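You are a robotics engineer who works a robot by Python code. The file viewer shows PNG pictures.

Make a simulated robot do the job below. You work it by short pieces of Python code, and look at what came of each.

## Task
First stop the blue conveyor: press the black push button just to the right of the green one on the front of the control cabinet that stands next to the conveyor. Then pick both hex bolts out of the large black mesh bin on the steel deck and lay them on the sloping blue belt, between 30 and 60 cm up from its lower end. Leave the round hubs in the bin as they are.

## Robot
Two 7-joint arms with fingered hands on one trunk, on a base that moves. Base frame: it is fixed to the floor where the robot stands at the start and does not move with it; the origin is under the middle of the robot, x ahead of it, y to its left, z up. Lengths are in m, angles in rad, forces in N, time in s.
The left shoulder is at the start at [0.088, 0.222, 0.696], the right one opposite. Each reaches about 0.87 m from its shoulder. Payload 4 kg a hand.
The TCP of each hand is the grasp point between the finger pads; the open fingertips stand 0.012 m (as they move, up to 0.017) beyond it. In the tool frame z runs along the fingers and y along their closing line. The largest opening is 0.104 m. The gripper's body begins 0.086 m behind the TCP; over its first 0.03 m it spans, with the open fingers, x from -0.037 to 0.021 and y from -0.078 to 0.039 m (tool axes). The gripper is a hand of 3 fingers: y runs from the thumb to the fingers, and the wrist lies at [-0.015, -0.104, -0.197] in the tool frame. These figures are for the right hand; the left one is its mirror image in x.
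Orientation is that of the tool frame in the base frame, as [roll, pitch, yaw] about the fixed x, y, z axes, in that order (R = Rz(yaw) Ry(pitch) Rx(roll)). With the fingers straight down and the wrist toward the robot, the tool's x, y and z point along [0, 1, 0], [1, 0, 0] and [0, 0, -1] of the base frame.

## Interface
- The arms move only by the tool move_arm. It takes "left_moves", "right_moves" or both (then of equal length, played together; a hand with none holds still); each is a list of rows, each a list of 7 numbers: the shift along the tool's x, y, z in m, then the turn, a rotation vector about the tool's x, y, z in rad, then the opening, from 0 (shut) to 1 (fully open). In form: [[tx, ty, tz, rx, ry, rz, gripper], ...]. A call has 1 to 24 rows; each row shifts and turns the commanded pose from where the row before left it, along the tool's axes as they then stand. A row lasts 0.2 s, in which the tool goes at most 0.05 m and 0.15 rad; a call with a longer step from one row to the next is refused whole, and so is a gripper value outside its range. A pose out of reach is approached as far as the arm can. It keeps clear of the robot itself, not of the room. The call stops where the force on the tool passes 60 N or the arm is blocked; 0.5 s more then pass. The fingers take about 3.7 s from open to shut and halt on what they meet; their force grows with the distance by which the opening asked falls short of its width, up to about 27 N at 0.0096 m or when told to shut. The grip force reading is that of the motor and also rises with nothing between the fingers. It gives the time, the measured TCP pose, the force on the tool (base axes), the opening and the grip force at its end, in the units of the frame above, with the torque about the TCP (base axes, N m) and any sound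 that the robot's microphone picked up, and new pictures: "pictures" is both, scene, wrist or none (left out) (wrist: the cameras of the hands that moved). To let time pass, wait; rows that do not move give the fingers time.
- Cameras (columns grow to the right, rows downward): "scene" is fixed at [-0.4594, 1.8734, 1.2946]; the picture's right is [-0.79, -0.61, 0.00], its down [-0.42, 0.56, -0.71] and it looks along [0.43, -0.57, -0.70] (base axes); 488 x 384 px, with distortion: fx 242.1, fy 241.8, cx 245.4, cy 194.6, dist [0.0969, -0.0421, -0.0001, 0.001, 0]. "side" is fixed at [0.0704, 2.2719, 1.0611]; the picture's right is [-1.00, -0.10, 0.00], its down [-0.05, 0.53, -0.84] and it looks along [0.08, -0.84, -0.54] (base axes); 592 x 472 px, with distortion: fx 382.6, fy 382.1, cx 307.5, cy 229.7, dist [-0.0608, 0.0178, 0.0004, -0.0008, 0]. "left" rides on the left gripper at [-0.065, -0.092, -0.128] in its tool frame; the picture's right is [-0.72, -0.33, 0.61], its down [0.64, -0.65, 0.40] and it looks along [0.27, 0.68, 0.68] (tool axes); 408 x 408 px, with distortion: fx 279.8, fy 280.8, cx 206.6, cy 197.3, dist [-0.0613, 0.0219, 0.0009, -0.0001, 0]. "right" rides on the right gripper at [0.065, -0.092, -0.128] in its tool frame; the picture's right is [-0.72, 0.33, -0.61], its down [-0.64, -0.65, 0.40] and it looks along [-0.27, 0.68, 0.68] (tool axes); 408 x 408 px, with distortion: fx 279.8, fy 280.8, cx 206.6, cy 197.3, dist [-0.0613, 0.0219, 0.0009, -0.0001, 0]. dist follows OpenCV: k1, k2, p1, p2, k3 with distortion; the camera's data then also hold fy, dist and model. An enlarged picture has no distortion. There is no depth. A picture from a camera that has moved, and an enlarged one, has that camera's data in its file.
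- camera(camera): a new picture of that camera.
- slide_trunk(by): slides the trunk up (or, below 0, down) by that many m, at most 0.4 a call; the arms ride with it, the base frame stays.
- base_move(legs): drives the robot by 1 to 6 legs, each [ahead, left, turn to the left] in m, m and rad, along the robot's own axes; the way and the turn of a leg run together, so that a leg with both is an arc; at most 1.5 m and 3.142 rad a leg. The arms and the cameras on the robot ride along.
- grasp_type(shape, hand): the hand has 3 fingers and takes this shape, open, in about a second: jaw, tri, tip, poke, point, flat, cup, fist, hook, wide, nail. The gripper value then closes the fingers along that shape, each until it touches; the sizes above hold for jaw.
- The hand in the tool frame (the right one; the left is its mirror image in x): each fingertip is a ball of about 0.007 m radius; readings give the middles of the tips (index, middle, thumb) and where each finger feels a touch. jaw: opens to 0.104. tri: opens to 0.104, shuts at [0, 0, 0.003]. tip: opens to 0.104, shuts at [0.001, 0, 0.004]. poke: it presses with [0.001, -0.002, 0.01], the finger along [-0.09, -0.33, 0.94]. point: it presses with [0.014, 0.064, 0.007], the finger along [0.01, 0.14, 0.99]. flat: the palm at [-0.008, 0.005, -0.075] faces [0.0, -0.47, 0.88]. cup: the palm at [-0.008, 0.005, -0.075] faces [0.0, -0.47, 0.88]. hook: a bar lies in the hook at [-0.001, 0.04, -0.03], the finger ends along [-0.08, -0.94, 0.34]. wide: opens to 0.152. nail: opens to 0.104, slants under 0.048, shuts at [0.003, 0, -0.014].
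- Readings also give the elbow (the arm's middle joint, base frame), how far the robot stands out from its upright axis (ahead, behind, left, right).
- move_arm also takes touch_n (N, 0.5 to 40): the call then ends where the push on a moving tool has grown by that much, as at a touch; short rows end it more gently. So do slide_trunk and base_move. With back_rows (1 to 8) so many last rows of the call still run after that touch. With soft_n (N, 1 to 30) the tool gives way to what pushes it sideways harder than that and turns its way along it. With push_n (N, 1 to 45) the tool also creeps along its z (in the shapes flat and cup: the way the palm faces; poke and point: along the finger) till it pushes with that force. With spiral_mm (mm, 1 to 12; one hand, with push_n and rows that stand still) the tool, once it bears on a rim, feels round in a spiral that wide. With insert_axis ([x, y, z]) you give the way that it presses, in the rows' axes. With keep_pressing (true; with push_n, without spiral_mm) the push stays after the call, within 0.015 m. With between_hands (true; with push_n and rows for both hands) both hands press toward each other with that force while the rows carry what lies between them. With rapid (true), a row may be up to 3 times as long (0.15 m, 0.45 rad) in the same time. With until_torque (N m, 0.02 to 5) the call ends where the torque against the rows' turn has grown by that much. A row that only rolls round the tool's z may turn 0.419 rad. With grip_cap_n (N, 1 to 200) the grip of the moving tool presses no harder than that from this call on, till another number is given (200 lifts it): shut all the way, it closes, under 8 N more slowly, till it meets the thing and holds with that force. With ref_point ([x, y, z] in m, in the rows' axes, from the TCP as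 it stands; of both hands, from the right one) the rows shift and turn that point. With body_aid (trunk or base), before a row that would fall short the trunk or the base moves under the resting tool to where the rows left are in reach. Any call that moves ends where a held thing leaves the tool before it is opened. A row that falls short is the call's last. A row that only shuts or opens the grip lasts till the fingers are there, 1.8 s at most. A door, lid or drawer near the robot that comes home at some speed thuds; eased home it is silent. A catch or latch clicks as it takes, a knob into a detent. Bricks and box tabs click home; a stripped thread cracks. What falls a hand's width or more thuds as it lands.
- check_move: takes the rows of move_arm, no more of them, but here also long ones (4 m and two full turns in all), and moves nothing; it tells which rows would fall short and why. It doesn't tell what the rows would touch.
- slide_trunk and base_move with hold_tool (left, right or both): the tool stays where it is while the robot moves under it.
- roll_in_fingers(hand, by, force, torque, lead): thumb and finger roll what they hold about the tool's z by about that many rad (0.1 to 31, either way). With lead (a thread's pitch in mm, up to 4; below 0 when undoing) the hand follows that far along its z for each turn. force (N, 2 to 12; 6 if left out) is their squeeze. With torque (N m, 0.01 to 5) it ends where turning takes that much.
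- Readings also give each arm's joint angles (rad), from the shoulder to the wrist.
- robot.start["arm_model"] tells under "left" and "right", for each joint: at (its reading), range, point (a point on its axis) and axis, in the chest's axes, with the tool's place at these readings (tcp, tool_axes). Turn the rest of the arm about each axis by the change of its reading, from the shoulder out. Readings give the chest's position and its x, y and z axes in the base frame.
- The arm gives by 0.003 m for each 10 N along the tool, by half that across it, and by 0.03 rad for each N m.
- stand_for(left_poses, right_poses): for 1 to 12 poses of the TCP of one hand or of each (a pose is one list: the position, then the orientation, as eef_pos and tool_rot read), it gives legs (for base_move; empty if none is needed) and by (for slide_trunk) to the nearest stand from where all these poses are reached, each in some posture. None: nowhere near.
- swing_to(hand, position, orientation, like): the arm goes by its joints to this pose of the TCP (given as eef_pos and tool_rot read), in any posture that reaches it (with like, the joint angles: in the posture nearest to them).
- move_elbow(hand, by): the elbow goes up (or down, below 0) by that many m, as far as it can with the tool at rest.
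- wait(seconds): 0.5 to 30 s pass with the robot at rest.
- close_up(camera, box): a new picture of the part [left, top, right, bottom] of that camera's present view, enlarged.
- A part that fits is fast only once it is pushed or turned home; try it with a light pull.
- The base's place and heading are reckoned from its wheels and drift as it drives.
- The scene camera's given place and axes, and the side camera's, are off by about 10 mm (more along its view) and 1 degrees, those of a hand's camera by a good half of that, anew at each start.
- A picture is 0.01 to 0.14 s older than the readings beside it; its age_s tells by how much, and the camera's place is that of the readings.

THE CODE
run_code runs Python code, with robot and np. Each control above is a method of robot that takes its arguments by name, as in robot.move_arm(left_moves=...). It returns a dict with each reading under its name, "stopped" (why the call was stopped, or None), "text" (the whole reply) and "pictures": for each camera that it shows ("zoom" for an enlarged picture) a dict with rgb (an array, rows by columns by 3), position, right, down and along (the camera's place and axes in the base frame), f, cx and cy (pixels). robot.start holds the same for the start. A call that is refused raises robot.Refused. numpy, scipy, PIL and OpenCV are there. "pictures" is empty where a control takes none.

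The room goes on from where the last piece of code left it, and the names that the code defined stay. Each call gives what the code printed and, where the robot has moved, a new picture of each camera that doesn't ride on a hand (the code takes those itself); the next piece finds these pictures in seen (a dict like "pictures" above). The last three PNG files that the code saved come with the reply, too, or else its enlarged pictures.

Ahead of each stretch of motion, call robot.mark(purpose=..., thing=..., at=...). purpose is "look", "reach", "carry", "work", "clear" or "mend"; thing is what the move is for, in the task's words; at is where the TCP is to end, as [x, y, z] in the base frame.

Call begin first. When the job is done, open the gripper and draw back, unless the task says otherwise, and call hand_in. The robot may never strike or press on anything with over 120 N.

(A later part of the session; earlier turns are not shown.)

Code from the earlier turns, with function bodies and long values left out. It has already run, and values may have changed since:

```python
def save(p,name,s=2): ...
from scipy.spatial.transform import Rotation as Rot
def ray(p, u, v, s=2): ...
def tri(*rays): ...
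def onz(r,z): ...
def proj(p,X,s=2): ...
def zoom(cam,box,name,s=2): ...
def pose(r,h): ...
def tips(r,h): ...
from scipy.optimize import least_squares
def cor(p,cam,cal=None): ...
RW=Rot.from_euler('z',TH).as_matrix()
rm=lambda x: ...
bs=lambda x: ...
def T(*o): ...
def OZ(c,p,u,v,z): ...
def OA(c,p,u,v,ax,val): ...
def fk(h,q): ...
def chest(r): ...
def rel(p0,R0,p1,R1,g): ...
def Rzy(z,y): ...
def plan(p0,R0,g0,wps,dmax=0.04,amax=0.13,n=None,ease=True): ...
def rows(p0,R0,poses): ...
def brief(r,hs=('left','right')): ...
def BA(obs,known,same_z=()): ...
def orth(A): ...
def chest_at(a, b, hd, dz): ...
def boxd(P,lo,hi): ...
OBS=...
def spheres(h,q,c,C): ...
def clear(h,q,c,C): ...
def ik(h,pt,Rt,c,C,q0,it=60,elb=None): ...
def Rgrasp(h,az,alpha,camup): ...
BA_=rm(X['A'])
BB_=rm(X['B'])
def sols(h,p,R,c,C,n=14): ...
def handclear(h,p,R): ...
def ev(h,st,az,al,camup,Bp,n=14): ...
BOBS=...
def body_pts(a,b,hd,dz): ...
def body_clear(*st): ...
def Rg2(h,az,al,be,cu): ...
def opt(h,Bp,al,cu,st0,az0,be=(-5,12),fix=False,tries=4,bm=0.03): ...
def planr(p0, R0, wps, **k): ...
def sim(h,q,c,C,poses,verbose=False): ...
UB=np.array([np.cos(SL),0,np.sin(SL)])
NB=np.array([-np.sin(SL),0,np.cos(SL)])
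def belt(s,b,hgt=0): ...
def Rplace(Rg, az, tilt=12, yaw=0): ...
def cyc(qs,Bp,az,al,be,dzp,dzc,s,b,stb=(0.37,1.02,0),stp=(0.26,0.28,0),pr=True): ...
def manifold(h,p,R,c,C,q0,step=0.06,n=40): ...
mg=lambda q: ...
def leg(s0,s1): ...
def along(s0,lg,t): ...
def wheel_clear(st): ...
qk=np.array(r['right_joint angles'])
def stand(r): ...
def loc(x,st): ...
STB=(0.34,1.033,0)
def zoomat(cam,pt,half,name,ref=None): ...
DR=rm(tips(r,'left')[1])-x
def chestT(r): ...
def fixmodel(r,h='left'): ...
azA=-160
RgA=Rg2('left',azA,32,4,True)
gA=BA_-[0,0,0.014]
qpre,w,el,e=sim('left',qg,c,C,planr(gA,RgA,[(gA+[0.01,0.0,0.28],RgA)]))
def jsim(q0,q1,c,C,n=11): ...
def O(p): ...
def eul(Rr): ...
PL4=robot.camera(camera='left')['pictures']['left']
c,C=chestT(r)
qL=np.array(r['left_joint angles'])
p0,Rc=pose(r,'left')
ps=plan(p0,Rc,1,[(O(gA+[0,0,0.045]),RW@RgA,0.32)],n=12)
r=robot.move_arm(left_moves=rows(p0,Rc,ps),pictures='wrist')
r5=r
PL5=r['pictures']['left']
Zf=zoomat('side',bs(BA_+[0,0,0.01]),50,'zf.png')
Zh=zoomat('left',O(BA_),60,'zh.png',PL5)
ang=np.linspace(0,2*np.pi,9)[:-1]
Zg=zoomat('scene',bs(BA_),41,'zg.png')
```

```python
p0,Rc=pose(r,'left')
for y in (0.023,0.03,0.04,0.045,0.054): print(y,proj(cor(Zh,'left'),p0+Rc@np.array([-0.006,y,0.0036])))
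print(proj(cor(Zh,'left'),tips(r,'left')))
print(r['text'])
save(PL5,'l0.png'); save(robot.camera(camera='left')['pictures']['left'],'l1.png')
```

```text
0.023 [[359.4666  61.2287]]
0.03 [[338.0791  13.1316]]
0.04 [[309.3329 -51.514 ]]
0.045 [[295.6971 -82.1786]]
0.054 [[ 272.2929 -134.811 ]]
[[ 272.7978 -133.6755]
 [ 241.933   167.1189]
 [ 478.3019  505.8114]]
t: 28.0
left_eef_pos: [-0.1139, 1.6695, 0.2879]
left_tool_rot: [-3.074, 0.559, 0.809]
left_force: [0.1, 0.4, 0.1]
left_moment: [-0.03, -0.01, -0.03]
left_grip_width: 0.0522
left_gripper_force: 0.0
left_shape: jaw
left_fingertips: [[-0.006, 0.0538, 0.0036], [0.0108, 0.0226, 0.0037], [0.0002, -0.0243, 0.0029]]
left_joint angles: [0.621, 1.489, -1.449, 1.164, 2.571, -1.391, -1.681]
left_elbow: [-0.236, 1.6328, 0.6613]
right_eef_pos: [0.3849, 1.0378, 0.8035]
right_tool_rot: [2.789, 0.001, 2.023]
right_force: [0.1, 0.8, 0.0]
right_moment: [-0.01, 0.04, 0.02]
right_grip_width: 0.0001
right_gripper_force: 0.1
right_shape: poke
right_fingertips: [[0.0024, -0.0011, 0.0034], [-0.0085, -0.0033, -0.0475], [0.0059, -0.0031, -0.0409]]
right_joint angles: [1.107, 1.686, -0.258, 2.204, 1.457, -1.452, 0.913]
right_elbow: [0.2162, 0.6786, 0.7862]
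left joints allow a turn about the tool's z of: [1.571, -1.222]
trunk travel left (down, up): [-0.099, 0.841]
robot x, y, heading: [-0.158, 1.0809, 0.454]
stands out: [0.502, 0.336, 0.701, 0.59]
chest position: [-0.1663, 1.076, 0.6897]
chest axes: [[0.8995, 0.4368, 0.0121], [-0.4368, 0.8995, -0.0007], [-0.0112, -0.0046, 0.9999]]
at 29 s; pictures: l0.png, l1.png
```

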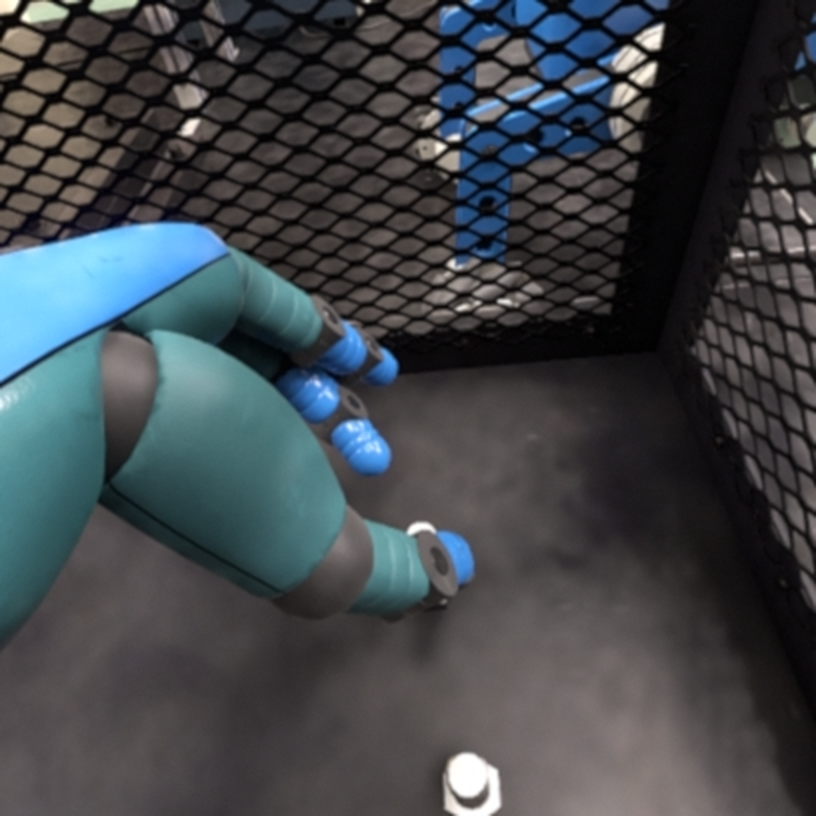

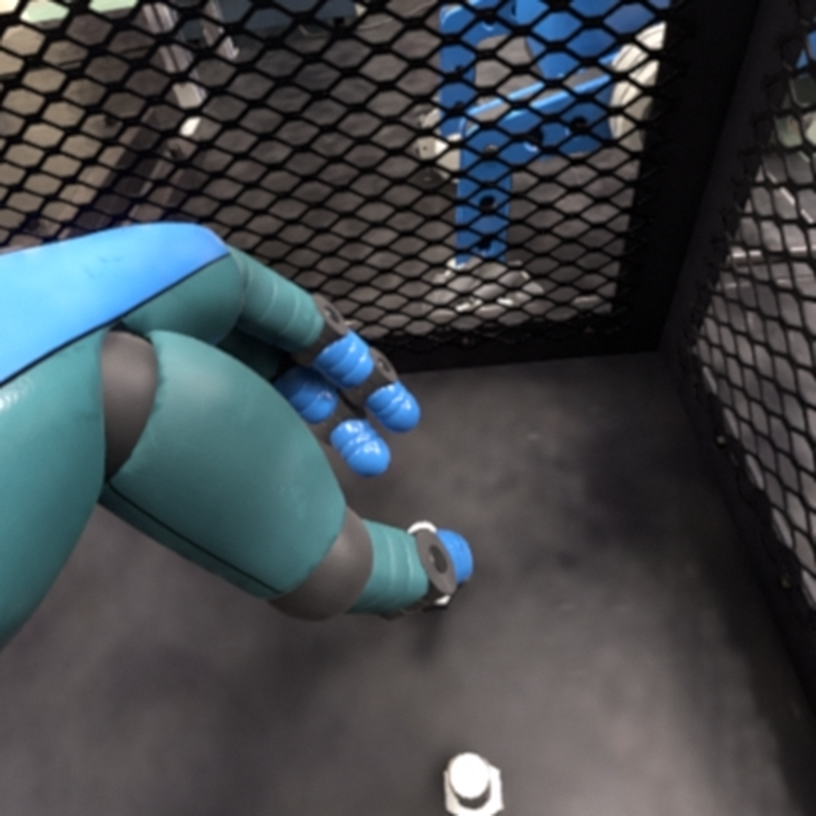

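```python
pp,RR=pose(r5,'left'); CAMP=RR.T@(PL5['position']-pp); CAMR=RR.T@orth(np.stack([PL5['right'],PL5['down'],PL5['along']],1))
def now():
    P_=robot.camera(camera='left')['pictures']['left']; R=orth(np.stack([P_['right'],P_['down'],P_['along']],1))@CAMR.T
    return P_['position']-R@CAMP,R,P_
p0,Rc,Pn=now(); print(rm(p0),rm(pp))
tipA=onz(ray(cor(Zh,'left'),421,408),BA_[2]); print('tip by hand cam',rm(tipA),'by fixed',rm(O(BA_)))
tipA=0.6*tipA+0.4*O(BA_)
GP=np.array([0.002,0,0.0032])
tgt=tipA-[0,0,0.0155]-RW@RgA@GP
ps=plan(p0,Rc,0.32,[(tgt,RW@RgA,0.25)],n=5)
r=robot.move_arm(left_moves=rows(p0,Rc,ps),pictures='wrist'); brief(r,['left']); print(r['left_fingertips'],r.get('left_touch'))
p0,Rc,Pn=now(); print('err',Rc.T@(p0-tgt))
Zg=zoomat('scene',bs(BA_),30,'zg.png'); Zh2=zoomat('left',tipA-[0,0,0.015],50,'zh.png',Pn)
print(proj(cor(Zh2,'left'),[tipA,tipA-[0,0,0.041]]),proj(cor(Zh2,'left'),p0+np.array(r['left_fingertips'])@Rc.T))
```

```text
[0.6433 1.5447 0.2874] [0.643  1.5449 0.2879]
tip by hand cam [0.6411 1.5435 0.2569] by fixed [0.6421 1.5431 0.2569]
t 31.1 stopped None base [-0.158, 1.0809, 0.454] trunk [-0.099, 0.841]
left room [0.6408 1.541  0.2447] F [-0.5, 0.5, -0.2] w 0.0259 0.1 elbow [0.5258 1.5583 0.6269] q [0.571, 1.384, -1.44, 1.056, 2.564, -1.365, -1.717]
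[[-0.0067, 0.0197, 0.0042], [0.0109, 0.0195, 0.0039], [-0.0001, -0.0214, 0.0024]] None
err [-0.0006  0.0003  0.0017]
[[386.9147 305.8075]
 [454.1156 566.7916]] [[443.1547 165.8584]
 [289.2232 296.3763]
 [545.8713 635.0056]]
at 31 s; pictures: scene, side, zg.png, zh.png
```

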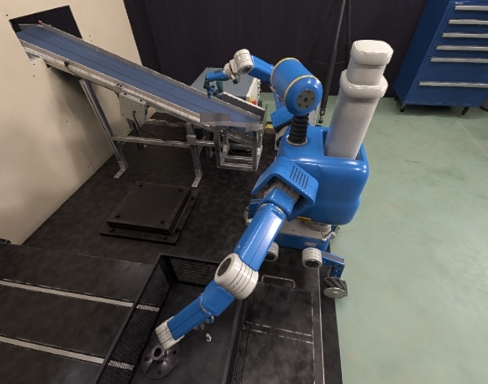

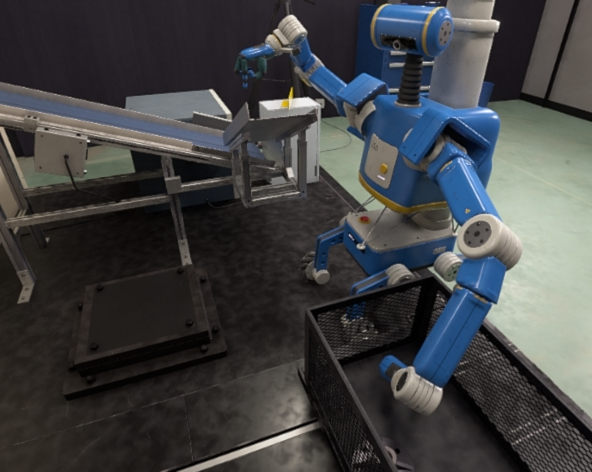

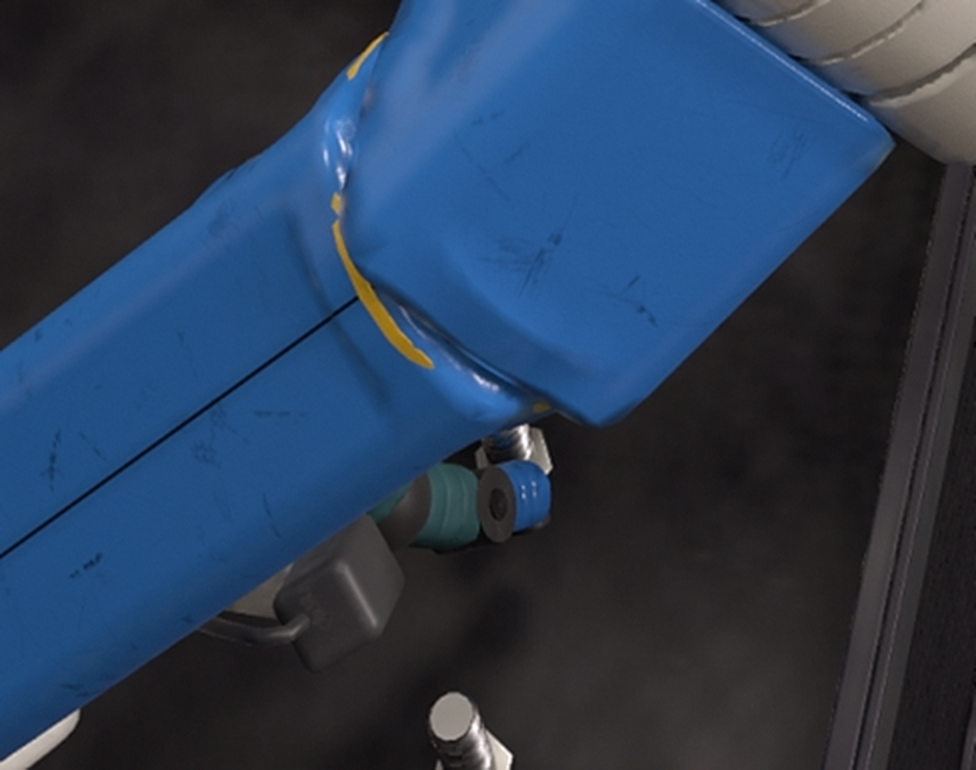

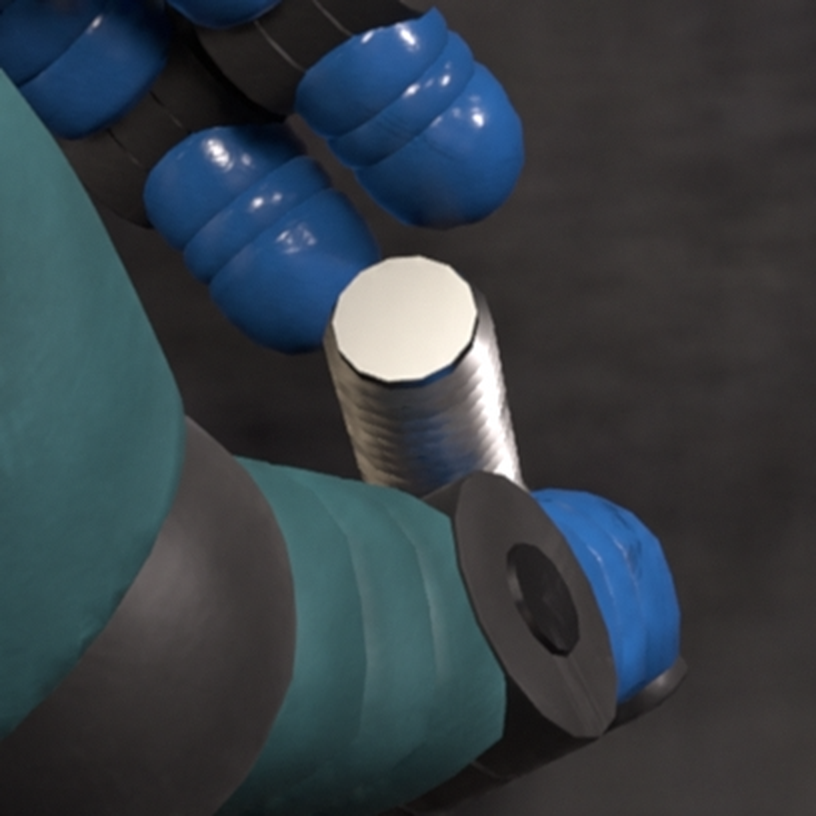

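```python
hA=bs([np.cos(np.radians(azA)),np.sin(np.radians(azA)),0])
d=Rc.T@(-0.002*hA)+[0,-0.001,0]
r=robot.move_arm(left_moves=[[*map(float,d),0,0,0,0.21],[0,0,0,0,0,0,0.17],[0,0,0,0,0,0,0]],grip_cap_n=10,pictures='wrist'); brief(r,['left']); print(r['left_fingertips'],r.get('left_touch'),r.get('heard'))
p0,Rc,Pn=now(); print('err',Rc.T@(p0-tgt))
Zh3=zoomat('left',tipA-[0,0,0.015],50,'zh.png',Pn); Zg=zoomat('scene',bs(BA_),30,'zg.png')
print(proj(cor(Zh3,'left'),[tipA,tipA-[0,0,0.041]]),proj(cor(Zh3,'left'),p0+np.array(r['left_fingertips'])@Rc.T))
```

```text
t 34.0 stopped None base [-0.158, 1.0809, 0.454] trunk [-0.099, 0.841]
left room [0.6419 1.5448 0.2444] F [0.5, 0.6, 0.6] w 0.0091 7.1 elbow [0.5292 1.5576 0.6236] q [0.572, 1.375, -1.438, 1.037, 2.564, -1.375, -1.721]
[[-0.0058, 0.01, 0.0037], [0.0108, 0.0062, 0.0039], [-0.0012, -0.0117, 0.0024]] [[-0.0042, 0.0052, 0.0015], [0.0068, 0.0035, 0.0094], [0.0006, -0.0059, 0.0023]] None
err [ 0.0016 -0.001  -0.    ]
[[387.5624 305.5855]
 [448.5813 569.898 ]] [[437.6064 282.4459]
 [302.7344 445.3429]
 [477.9745 536.7252]]
at 34 s; pictures: scene, side, zh.png, zg.png
```

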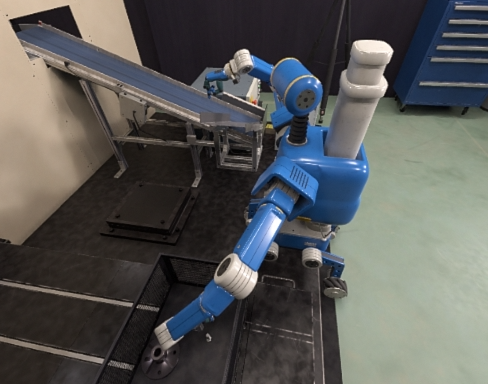

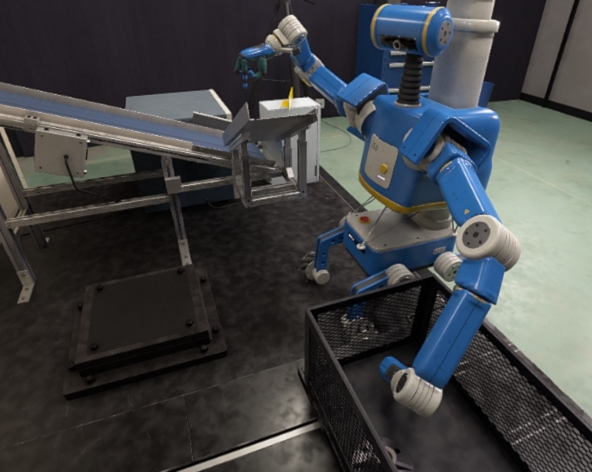

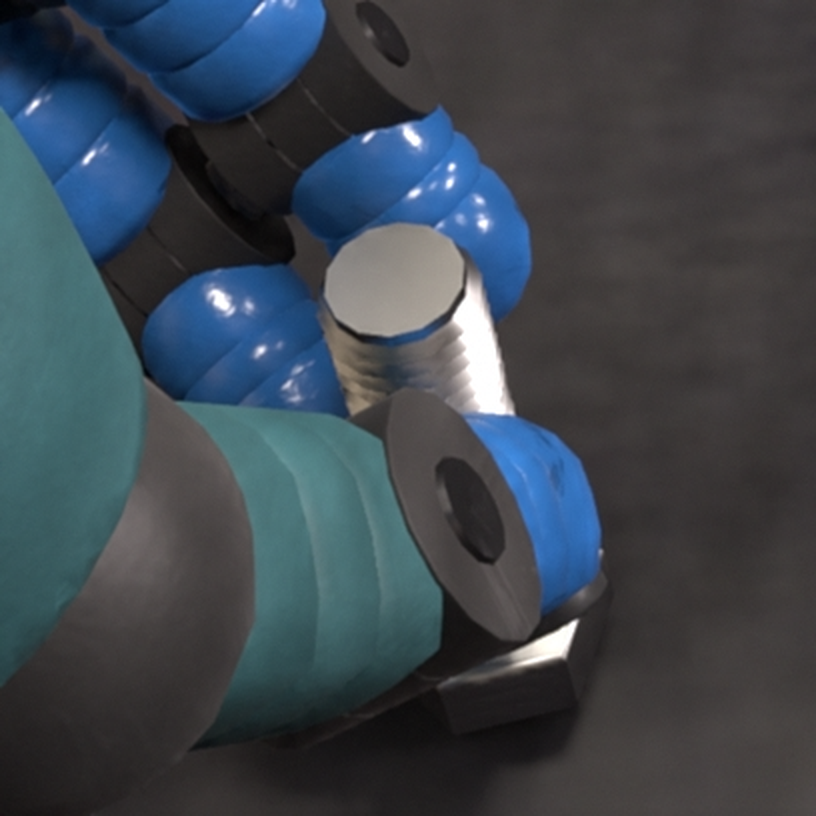

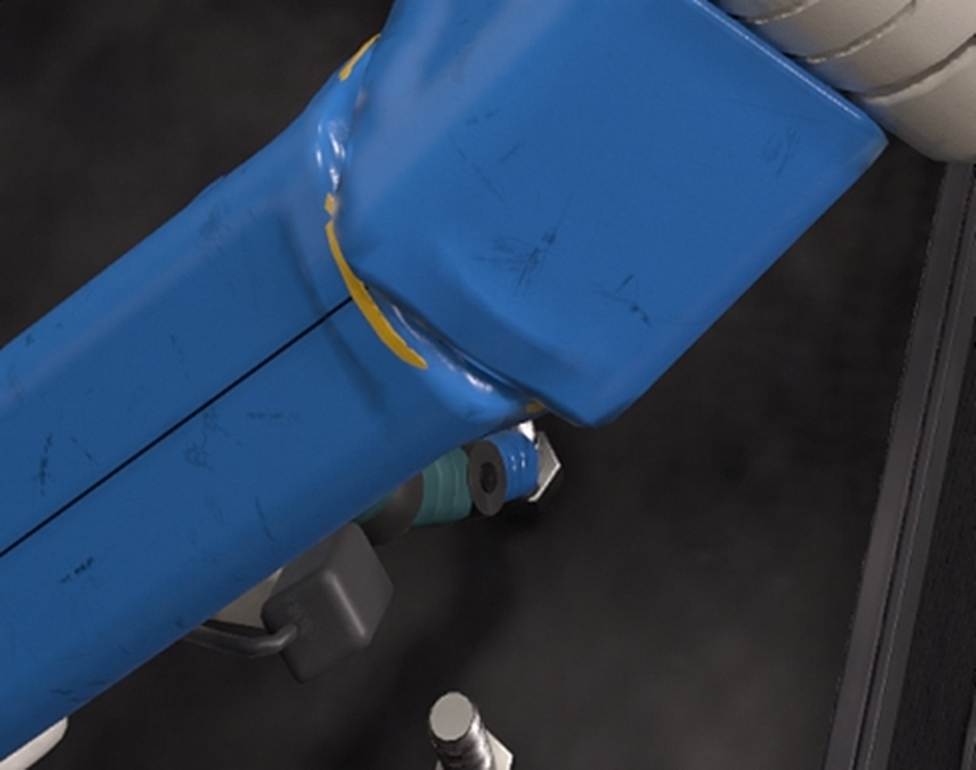

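```python
robot.mark(purpose='carry',thing='first hex bolt',at=[float(v) for v in O(belt(0.48,0.255,0.018))])
ps=plan(p0,Rc,0,[(p0+bs([0.01,0,0.30]),Rc,0)],n=10)
r=robot.move_arm(left_moves=rows(p0,Rc,ps),pictures='wrist'); brief(r,['left']); print(r['left_fingertips'],r.get('left_touch'),r.get('heard'))
p0,Rc,Pn=now(); r6=r; p6,R6=p0,Rc
Zh4=zoomat('left',p0-[0,0,0.003],50,'zh.png',Pn); Zg4=zoomat('scene',p0-bs(DR),30,'zg.png'); Zf4=zoomat('side',p0-bs(DR),45,'zf.png')
```

```text
t 36.6 stopped None base [-0.158, 1.0808, 0.454] trunk [-0.099, 0.841]
left room [0.6533 1.5468 0.5463] F [0.3, 0.4, -0.7] w 0.0068 7.3 elbow [0.4523 1.5654 0.7815] q [0.784, 1.909, -1.145, 1.449, 2.585, -1.747, -1.335]
[[-0.0058, 0.01, 0.0037], [0.0108, 0.0062, 0.0039], [0.0007, -0.0109, 0.0032]] [[-0.0036, 0.0058, 0.0024], [0.006, 0.0044, 0.0079], [-0.0002, -0.0052, 0.0027]] None
at 37 s; pictures: scene, side, zh.png, zg.png, zf.png
```

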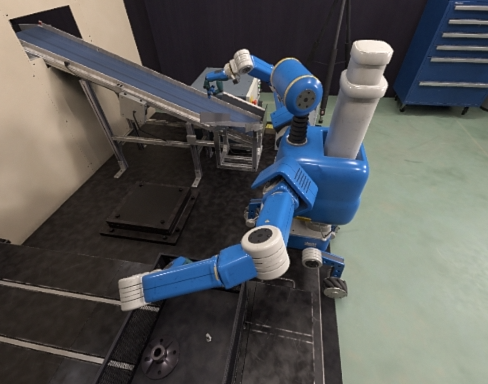

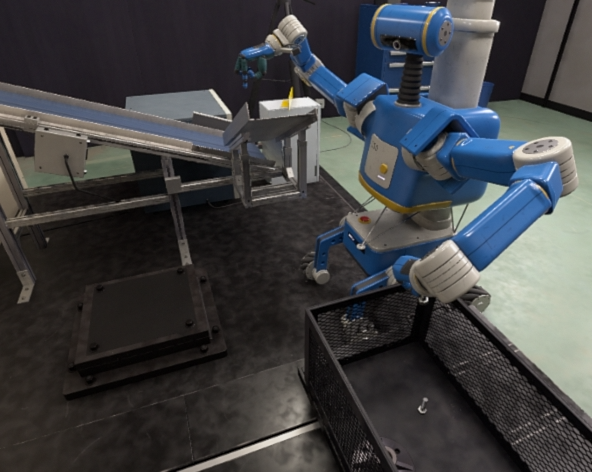

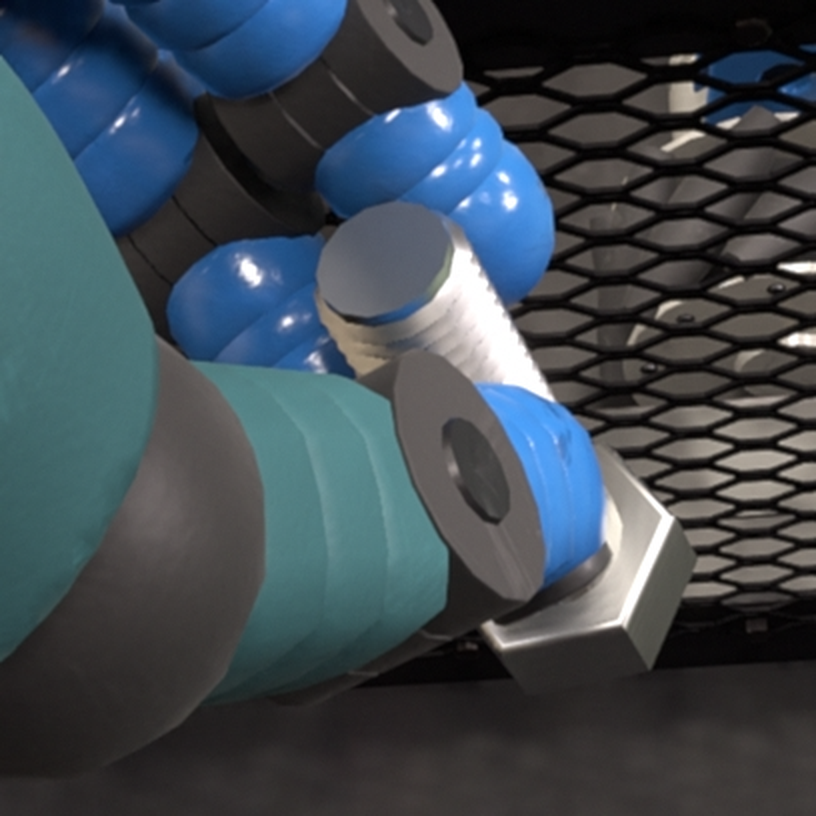

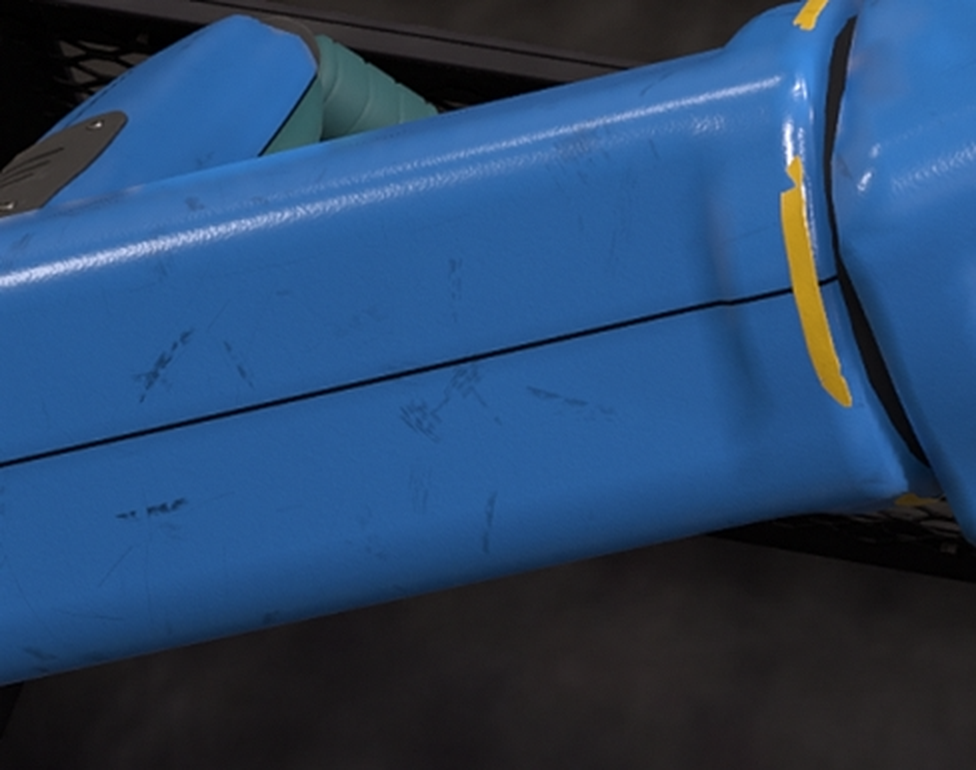

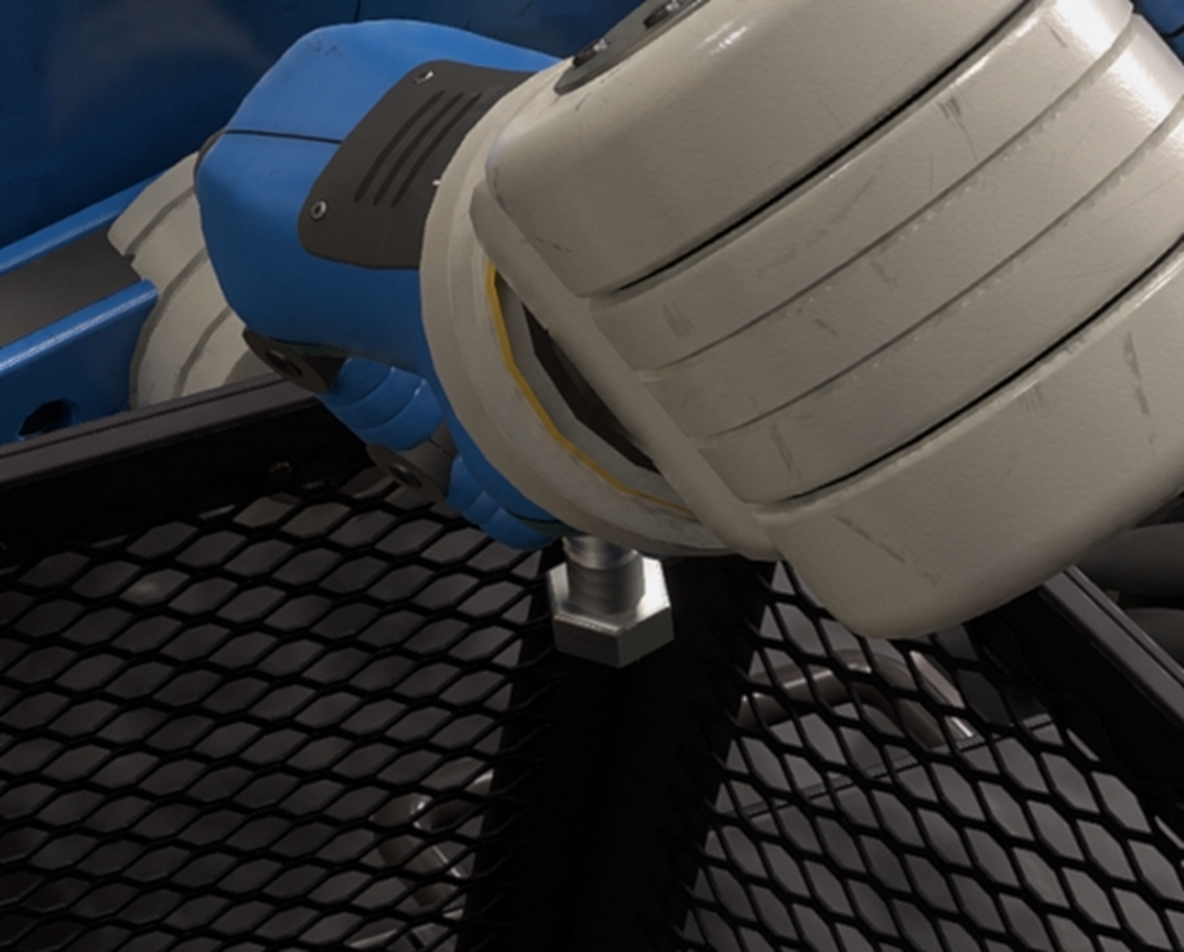

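```python
HR,HH,SLN=0.0100,0.0075,0.0413
def boltpts(x):
    Rb=Rot.from_rotvec(x[3:]).as_matrix()  # bolt frame: origin tip, z toward head
    f=lambda k,z: x[:3]+Rb@np.array([HR*np.cos(k*np.pi/3),HR*np.sin(k*np.pi/3),z])
    return Rb,f
def fitbolt(Z,p0,Rc,tip,top,bot):
    best=None; Zc_=cor(Z,'left')
    for sg in (1,-1):
      for r0 in np.arange(0,6.28,1.05):
        def res(x):
            Rb,f=boltpts(x); Pn=[x[:3]]+[f(sg*k,SLN) for k in top]+[f(sg*k,SLN+HH) for k in bot]
            uv=proj(Zc_,p0+np.array(Pn)@Rc.T); tg=np.array([tip]+list(top.values())+list(bot.values()))
            v=np.array([0.002,0,0.0035])-x[:3]; off=v-Rb[:,2]*(v@Rb[:,2])
            return np.r_[((uv-tg)/3).ravel(),off/0.002,(v@Rb[:,2]-0.0155)/0.003]
        s=least_squares(res,np.r_[-0.003,0,-0.011,(Rot.from_euler('y',0.3)*Rot.from_euler('z',r0)).as_rotvec()],x_scale=[.01]*3+[1]*3)
        if best is None or s.cost<best.cost: best=s
    Rb,f=boltpts(best.x); a=Rb[:,2]
    print('cost %.1f'%best.cost,'tip',best.x[:3],'axis',a,'alpha %.1f'%np.degrees(np.arctan2(a[0],a[2])),'beta %.1f'%np.degrees(np.arcsin(a[1])))
    return best.x
xb=fitbolt(Zh4,p0,Rc,(384,262),{0:(497,644),1:(622,622),2:(669,516)},{0:(526,693),1:(649,671),2:(697,559)})
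Rb,f=boltpts(xb); print(proj(cor(Zf4,'side'),p0-bs(DR)+Rc@(xb[:3]+Rb[:,2]*SLN)))
Zh5=zoomat('left',p0-[0,0,0.003],50,'zh.png',Pn)
```

```text
cost 10.1 tip [-0.0083  0.0003 -0.0127] axis [ 0.3605 -0.0502  0.9314] alpha 21.2 beta -2.9
[[613.7162 588.3032]]
at 37 s; pictures: zh.png
```

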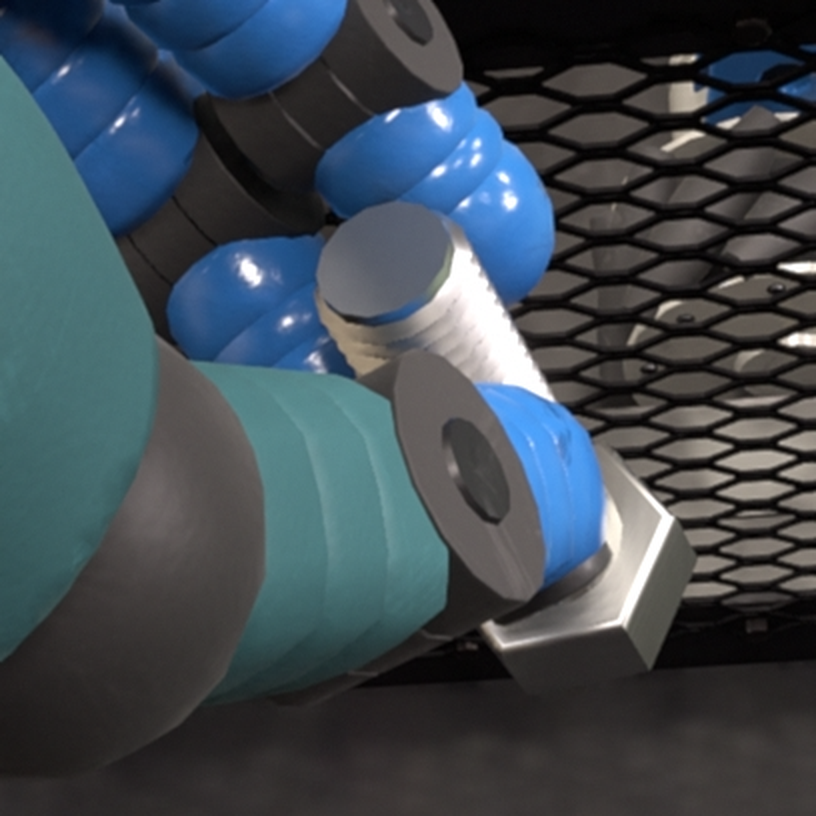

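```python
def Rlay(gam,yaw=0):
    g=np.radians(gam); return Rot.from_rotvec(NB*np.radians(yaw)).as_matrix()@Rzy(UB*np.cos(g)-NB*np.sin(g),[0,-1,0])
del OBS['bar']
for i in range(4): OBS['bar%d'%i]=([0.58,0.42+0.081*i,0.33],[0.615,0.42+0.081*(i+1),0.665-0.04*(3-i)])
STP=(0.255,0.29,0); Rp=Rlay(40,-3); pl=belt(0.485,0.255,0.02)
cb,Cb=chestT(r); qL=np.array(r['left_joint angles'])
c,C=chest_at(*STP,0); carry=np.array([1.04,0.255,0.79])
for q in manifold('left',pl,Rp,c,C,[1.6,0.4,-1.8,1.0,0.3,-0.4,0.2]):
    if q[2]>-1.9 or q[2]<-2.35: continue
    qu,w,el,e=sim('left',q,c,C,planr(pl,Rp,[(pl+NB*0.06,Rp),(carry,Rp)]))
    ws=min(clear('left',qu,*chest_at(*(np.array(STB)*(1-t)+np.array(STP)*t),0))[0] for t in np.linspace(0,1,25))
    print(q.round(2),clear('left',q,c,C)[0],'up',qu.round(2),mg(qu),el.round(2),round(e,3),ws)
print(min(clear('right',qk,*chest_at(*(np.array(STB)*(1-t)+np.array(STP)*t),0))[0] for t in np.linspace(0,1,25)))
print(min(body_clear(*(np.array(STB)*(1-t)+np.array(STP)*t),0).min() for t in np.linspace(0,1,25)),dict(zip(list(BOBS)+list(OBS),body_clear(*STP,0).round(3))))
```

```text
[ 1.71  0.53 -1.92  1.08 -1.02 -0.13  1.72] (0.002, 'chute4', 'elbow') up [ 2.13  0.7  -1.92  1.18 -0.79  0.19  1.72] 0.65 [0.61 0.56 0.89] 0.0 (0.019, 'chute7', 'upper')
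[ 1.73  0.52 -1.97  1.08 -1.07 -0.15  1.82] (0.009, 'chute4', 'elbow') up [ 2.12  0.71 -1.89  1.18 -0.86  0.21  1.77] 0.67 [0.61 0.56 0.88] 0.0 (0.016, 'chute7', 'upper')
[ 1.76  0.51 -2.02  1.08 -1.11 -0.18  1.9 ] (0.018, 'chute4', 'elbow') up [ 2.1   0.71 -1.86  1.18 -0.93  0.22  1.82] 0.7 [0.61 0.56 0.88] 0.0 (0.013, 'chute7', 'upper')
[ 1.79  0.49 -2.09  1.08 -1.13 -0.21  1.99] (0.025, 'chute2', 'fore') up [ 2.08  0.72 -1.83  1.18 -1.    0.23  1.87] 0.74 [0.61 0.57 0.88] 0.0 (0.01, 'chute7', 'upper')
[ 1.83  0.47 -2.16  1.08 -1.14 -0.25  2.06] (0.027, 'chute2', 'fore') up [ 2.06  0.73 -1.78  1.18 -1.09  0.26  1.92] 0.79 [0.62 0.57 0.87] 0.0 (0.006, 'chute7', 'upper')
[ 1.86  0.45 -2.24  1.08 -1.13 -0.29  2.13] (0.029, 'chute2', 'fore') up [ 2.02  0.73 -1.71  1.18 -1.19  0.29  1.97] 0.85 [0.62 0.57 0.86] 0.0 (-0.0, 'chute7', 'upper')
[ 1.89  0.42 -2.32  1.08 -1.12 -0.33  2.2 ] (0.032, 'chute2', 'fore') up [ 1.99  0.73 -1.65  1.18 -1.28  0.32  2.01] 0.92 [0.62 0.58 0.86] 0.0 (-0.006, 'chute7', 'elbow')
(0.064, 'chute7', 'knuck')
0.009000000000000119 {'deck': np.float64(0.797), 'handle': np.float64(0.752), 'plate': np.float64(0.452), 'near': np.float64(0.834), 'far': np.float64(0.927), 'end': np.float64(0.834), 'hub': np.float64(1.155), 'sidepl': np.float64(0.175), 'endpl': np.float64(0.17), 'cab': np.float64(0.147), 'box': np.float64(0.08), 'sign': np.float64(0.02), 'chute0': np.float64(0.185), 'chute1': np.float64(0.185), 'chute2': np.float64(0.185), 'chute3': np.float64(0.188), 'chute4': np.float64(0.195), 'chute5': np.float64(0.205), 'chute6': np.float64(0.236), 'chute7': np.float64(0.281), 'bar0': np.float64(0.155), 'bar1': np.float64(0.155), 'bar2': np.float64(0.165), 'bar3': np.float64(0.177)}
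at 37 s; pictures: none, as the robot has not moved
```

```python
for dz in (0.12,0.16):
  for s_,b_ in ((0.475,0.26),(0.445,0.185)):
    STP=(0.26,0.29,0); Rp=Rlay(42,-3); pl=belt(s_,b_,0.02); print(dz,s_,b_)
    c,C=chest_at(*STP,dz); carry=np.array([1.03,b_,0.79])
    for q in manifold('left',pl,Rp,c,C,[1.6,0.4,-1.8,1.0,0.3,-0.4,0.2])[::2]+manifold('left',pl,Rp,c,C,[1.6,0.4,-1.8,1.0,1.7,0.3,-1.0])[::2]:
        if q[2]>-1.6 or q[2]<-2.35: continue
        qu,w,el,e=sim('left',q,c,C,planr(pl,Rp,[(pl+NB*0.06,Rp),(carry,Rp)]))
        ws=min(clear('left',qu,*chest_at(*(np.array(STB)*(1-t)+np.array(STP)*t),dz))[0] for t in np.linspace(0,1,25))
        print(q.round(2),clear('left',q,c,C)[0],'up',qu.round(2),mg(qu),el.round(2),round(e,3),ws)
```

```text
0.12 0.475 0.26
[ 1.37  0.47 -1.63  0.98 -1.07 -0.1   1.4 ] (0.007, 'chute4', 'elbow') up [ 2.07  0.7  -2.08  1.39 -0.45 -0.08  1.41] 0.48 [0.62 0.56 0.99] 0.0 (0.074, 'chute7', 'fore')
[ 1.41  0.46 -1.73  0.98 -1.16 -0.14  1.59] (0.02, 'chute4', 'elbow') up [ 2.08  0.69 -2.09  1.39 -0.51 -0.09  1.48] 0.47 [0.62 0.56 0.99] 0.0 (0.074, 'chute7', 'fore')
[ 1.48  0.44 -1.87  0.98 -1.19 -0.21  1.75] (0.025, 'chute2', 'fore') up [ 2.09  0.69 -2.1   1.38 -0.58 -0.09  1.56] 0.46 [0.62 0.56 0.99] 0.0 (0.075, 'chute7', 'fore')
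[ 1.55  0.41 -2.04  0.98 -1.16 -0.29  1.88] (0.029, 'chute2', 'fore') up [ 2.1   0.68 -2.12  1.38 -0.68 -0.1   1.68] 0.44 [0.62 0.56 0.99] 0.0 (0.075, 'chute7', 'fore')
[ 1.62  0.37 -2.21  0.97 -1.11 -0.37  1.99] (0.034, 'chute2', 'fore') up [ 2.12  0.67 -2.16  1.38 -0.82 -0.12  1.85] 0.4 [0.62 0.55 1.  ] 0.0 (0.073, 'chute7', 'wrist')
[ 1.37  0.47 -1.64  0.98  2.06  0.1  -1.71] (0.009, 'chute4', 'elbow') up [ 2.08  0.7  -2.08  1.38  2.68  0.08 -1.72] 0.18 [0.62 0.56 0.99] 0.0 (0.074, 'chute7', 'fore')
[ 1.42  0.46 -1.75  0.98  1.97  0.15 -1.53] (0.022, 'chute2', 'fore') up [ 2.08  0.69 -2.09  1.38  2.63  0.09 -1.65] 0.24 [0.62 0.56 0.99] 0.0 (0.075, 'chute7', 'fore')
[ 1.49  0.44 -1.9   0.98  1.96  0.22 -1.38] (0.026, 'chute2', 'fore') up [ 2.09  0.69 -2.1   1.38  2.55  0.09 -1.57] 0.31 [0.62 0.56 0.99] 0.0 (0.075, 'chute7', 'fore')
[ 1.56  0.41 -2.06  0.98  1.98  0.3  -1.25] (0.03, 'chute2', 'fore') up [ 2.1   0.68 -2.13  1.38  2.44  0.1  -1.44] 0.42 [0.62 0.56 0.99] 0.0 (0.075, 'chute7', 'fore')
[ 1.63  0.36 -2.23  0.97  2.04  0.38 -1.13] (0.034, 'chute1', 'wrist') up [ 2.12  0.66 -2.17  1.38  2.3   0.12 -1.26] 0.4 [0.62 0.55 1.  ] 0.0 (0.073, 'chute7', 'wrist')
0.12 0.445 0.185
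[ 1.38  0.33 -1.64  0.98 -0.39 -0.2   0.74] (0.026, 'chute3', 'elbow') up [ 2.08  0.51 -2.05  1.24  0.25 -0.1   0.8 ] 0.51 [0.63 0.51 0.98] 0.0 (0.072, 'chute7', 'wrist')
[ 1.42  0.32 -1.72  0.98 -0.5  -0.22  0.93] (0.035, 'chute0', 'wrist') up [ 2.1   0.5  -2.08  1.24  0.1  -0.1   0.97] 0.49 [0.63 0.5  0.98] 0.0 (0.075, 'chute7', 'fore')
[ 1.47  0.31 -1.81  0.98 -0.59 -0.24  1.12] (0.04, 'chute0', 'wrist') up [ 2.11  0.49 -2.1   1.24 -0.03 -0.1   1.13] 0.46 [0.63 0.5  0.98] 0.0 (0.075, 'chute7', 'fore')
[ 1.52  0.3  -1.92  0.97 -0.67 -0.28  1.31] (0.044, 'chute0', 'cam') up [ 2.12  0.49 -2.12  1.24 -0.17 -0.1   1.28] 0.44 [0.63 0.5  0.99] 0.0 (0.076, 'chute7', 'fore')
[ 1.58  0.27 -2.05  0.97 -0.71 -0.32  1.49] (0.044, 'chute0', 'cam') up [ 2.13  0.48 -2.15  1.24 -0.3  -0.1   1.44] 0.42 [0.63 0.49 0.99] 0.0 (0.076, 'chute7', 'fore')
[ 1.64  0.23 -2.19  0.97 -0.73 -0.37  1.66] (0.044, 'chute0', 'cam') up [ 2.15  0.47 -2.18  1.24 -0.45 -0.11  1.61] 0.39 [0.63 0.49 0.99] 0.0 (0.076, 'chute7', 'fore')
[ 1.7   0.18 -2.34  0.97 -0.73 -0.43  1.82] (0.044, 'chute0', 'cam') up [ 2.17  0.45 -2.22  1.24 -0.61 -0.12  1.81] 0.35 [0.62 0.48 1.  ] 0.0 (0.077, 'chute7', 'fore')
[ 1.4   0.33 -1.67  0.98  2.7   0.2  -2.31] (0.032, 'chute3', 'elbow') up [ 2.13  0.48 -2.15  1.24  2.83  0.1  -1.69] 0.03 [0.63 0.49 0.99] 0.0 (0.076, 'chute7', 'fore')
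[ 1.44  0.32 -1.76  0.98  2.6   0.23 -2.12] (0.037, 'chute0', 'wrist') up [ 2.13  0.48 -2.15  1.24  2.83  0.1  -1.69] 0.03 [0.63 0.49 0.99] 0.0 (0.076, 'chute7', 'fore')
[ 1.49  0.31 -1.86  0.97  2.51  0.26 -1.93] (0.042, 'chute0', 'wrist') up [ 2.13  0.48 -2.15  1.24  2.83  0.1  -1.7 ] 0.03 [0.63 0.49 0.99] 0.0 (0.076, 'chute7', 'fore')
[ 1.55  0.29 -1.98  0.97  2.45  0.3  -1.74] (0.044, 'chute0', 'cam') up [ 2.13  0.48 -2.15  1.24  2.83  0.1  -1.69] 0.03 [0.63 0.49 0.99] 0.0 (0.076, 'chute7', 'fore')
[ 1.61  0.25 -2.11  0.97  2.42  0.34 -1.57] (0.044, 'chute0', 'cam') up [ 2.14  0.47 -2.16  1.24  2.77  0.1  -1.62] 0.09 [0.63 0.49 0.99] 0.0 (0.076, 'chute7', 'fore')
[ 1.67  0.2  -2.26  0.97  2.41  0.4  -1.4 ] (0.044, 'chute0', 'cam') up [ 2.16  0.46 -2.2   1.24  2.62  0.11 -1.44] 0.24 [0.63 0.49 0.99] 0.0 (0.077, 'chute7', 'fore')
0.16 0.475 0.26
[ 1.32  0.39 -1.67  0.86  1.61  0.15 -1.28] (0.023, 'chute2', 'fore') up [ 2.    0.68 -2.07  1.4   2.68  0.15 -1.76] 0.18 [0.64 0.57 1.01] 0.0 (0.078, 'chute7', 'cam')
[ 1.39  0.38 -1.84  0.86  1.73  0.22 -1.23] (0.027, 'chute2', 'fore') up [ 2.01  0.68 -2.08  1.4   2.63  0.15 -1.7 ] 0.23 [0.63 0.56 1.01] 0.0 (0.078, 'chute7', 'cam')
[ 1.46  0.35 -2.02  0.86  1.84  0.3  -1.17] (0.031, 'chute2', 'fore') up [ 2.03  0.66 -2.12  1.4   2.53  0.17 -1.57] 0.33 [0.63 0.56 1.01] 0.0 (0.078, 'chute7', 'cam')
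[ 1.52  0.31 -2.19  0.86  1.94  0.38 -1.09] (0.033, 'chute1', 'wrist') up [ 2.07  0.64 -2.18  1.4   2.4   0.19 -1.39] 0.38 [0.63 0.55 1.02] 0.0 (0.076, 'chute7', 'wrist')
[ 1.34  0.39 -1.71  0.86  1.64  0.17 -1.27] (0.024, 'chute2', 'fore') up [ 2.    0.68 -2.07  1.4   2.67  0.15 -1.75] 0.19 [0.64 0.57 1.01] 0.0 (0.078, 'chute7', 'cam')
[ 1.41  0.37 -1.88  0.86  1.76  0.24 -1.22] (0.028, 'chute2', 'fore') up [ 2.01  0.67 -2.09  1.4   2.61  0.16 -1.67] 0.25 [0.63 0.56 1.01] 0.0 (0.078, 'chute7', 'cam')
[ 1.48  0.34 -2.06  0.86  1.86  0.32 -1.15] (0.032, 'chute2', 'fore') up [ 2.04  0.66 -2.13  1.4   2.5   0.17 -1.53] 0.36 [0.63 0.56 1.01] 0.0 (0.078, 'chute7', 'cam')
[ 1.54  0.3  -2.23  0.86  1.96  0.4  -1.08] (0.032, 'chute1', 'wrist') up [ 2.08  0.63 -2.2   1.4   2.36  0.2  -1.34] 0.36 [0.63 0.55 1.02] 0.0 (0.074, 'chute7', 'wrist')
0.16 0.445 0.185
[ 1.3   0.26 -1.62  0.85 -0.75 -0.17  1.04] (0.038, 'chute0', 'wrist') up [ 2.01  0.49 -2.04  1.26 -0.01 -0.16  1.01] 0.52 [0.65 0.51 1.  ] 0.0 (0.077, 'chute7', 'wrist')
[ 1.35  0.25 -1.73  0.85 -0.82 -0.21  1.23] (0.042, 'chute0', 'wrist') up [ 2.03  0.48 -2.07  1.26 -0.11 -0.16  1.14] 0.49 [0.64 0.5  1.  ] 0.0 (0.079, 'chute7', 'fore')
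[ 1.41  0.24 -1.86  0.85 -0.87 -0.26  1.41] (0.044, 'chute0', 'cam') up [ 2.04  0.47 -2.1   1.26 -0.21 -0.16  1.26] 0.46 [0.64 0.5  1.  ] 0.0 (0.079, 'chute7', 'fore')
[ 1.47  0.21 -2.01  0.85 -0.87 -0.31  1.57] (0.044, 'chute0', 'cam') up [ 2.06  0.46 -2.14  1.26 -0.32 -0.17  1.41] 0.43 [0.64 0.49 1.01] 0.0 (0.08, 'chute7', 'fore')
[ 1.53  0.17 -2.17  0.85 -0.85 -0.37  1.72] (0.044, 'chute0', 'cam') up [ 2.09  0.44 -2.19  1.26 -0.44 -0.18  1.58] 0.38 [0.64 0.49 1.01] 0.0 (0.081, 'chute7', 'fore')
[ 1.59  0.12 -2.34  0.84 -0.81 -0.43  1.86] (0.044, 'chute0', 'cam') up [ 2.12  0.42 -2.25  1.26 -0.58 -0.2   1.77] 0.32 [0.63 0.48 1.02] 0.0 (0.079, 'chute7', 'wrist')
[ 1.33  0.25 -1.69  0.85  2.34  0.19 -1.98] (0.041, 'chute0', 'wrist') up [ 2.06  0.46 -2.14  1.26  2.82  0.17 -1.73] 0.04 [0.64 0.49 1.01] 0.0 (0.08, 'chute7', 'fore')
[ 1.39  0.24 -1.81  0.85  2.29  0.24 -1.8 ] (0.044, 'chute0', 'cam') up [ 2.06  0.46 -2.14  1.26  2.83  0.17 -1.74] 0.03 [0.64 0.49 1.01] 0.0 (0.08, 'chute7', 'fore')
[ 1.45  0.22 -1.96  0.85  2.27  0.29 -1.63] (0.044, 'chute0', 'cam') up [ 2.06  0.46 -2.14  1.26  2.82  0.17 -1.73] 0.04 [0.64 0.49 1.01] 0.0 (0.08, 'chute7', 'fore')
[ 1.51  0.19 -2.11  0.85  2.28  0.35 -1.47] (0.044, 'chute0', 'cam') up [ 2.08  0.45 -2.17  1.26  2.75  0.17 -1.63] 0.12 [0.64 0.49 1.01] 0.0 (0.081, 'chute7', 'fore')
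[ 1.57  0.14 -2.28  0.84  2.32  0.4  -1.33] (0.044, 'chute0', 'cam') up [ 2.11  0.43 -2.22  1.26  2.61  0.19 -1.44] 0.25 [0.63 0.48 1.02] 0.0 (0.081, 'chute7', 'wrist')
at 37 s; pictures: none, as the robot has not moved
```

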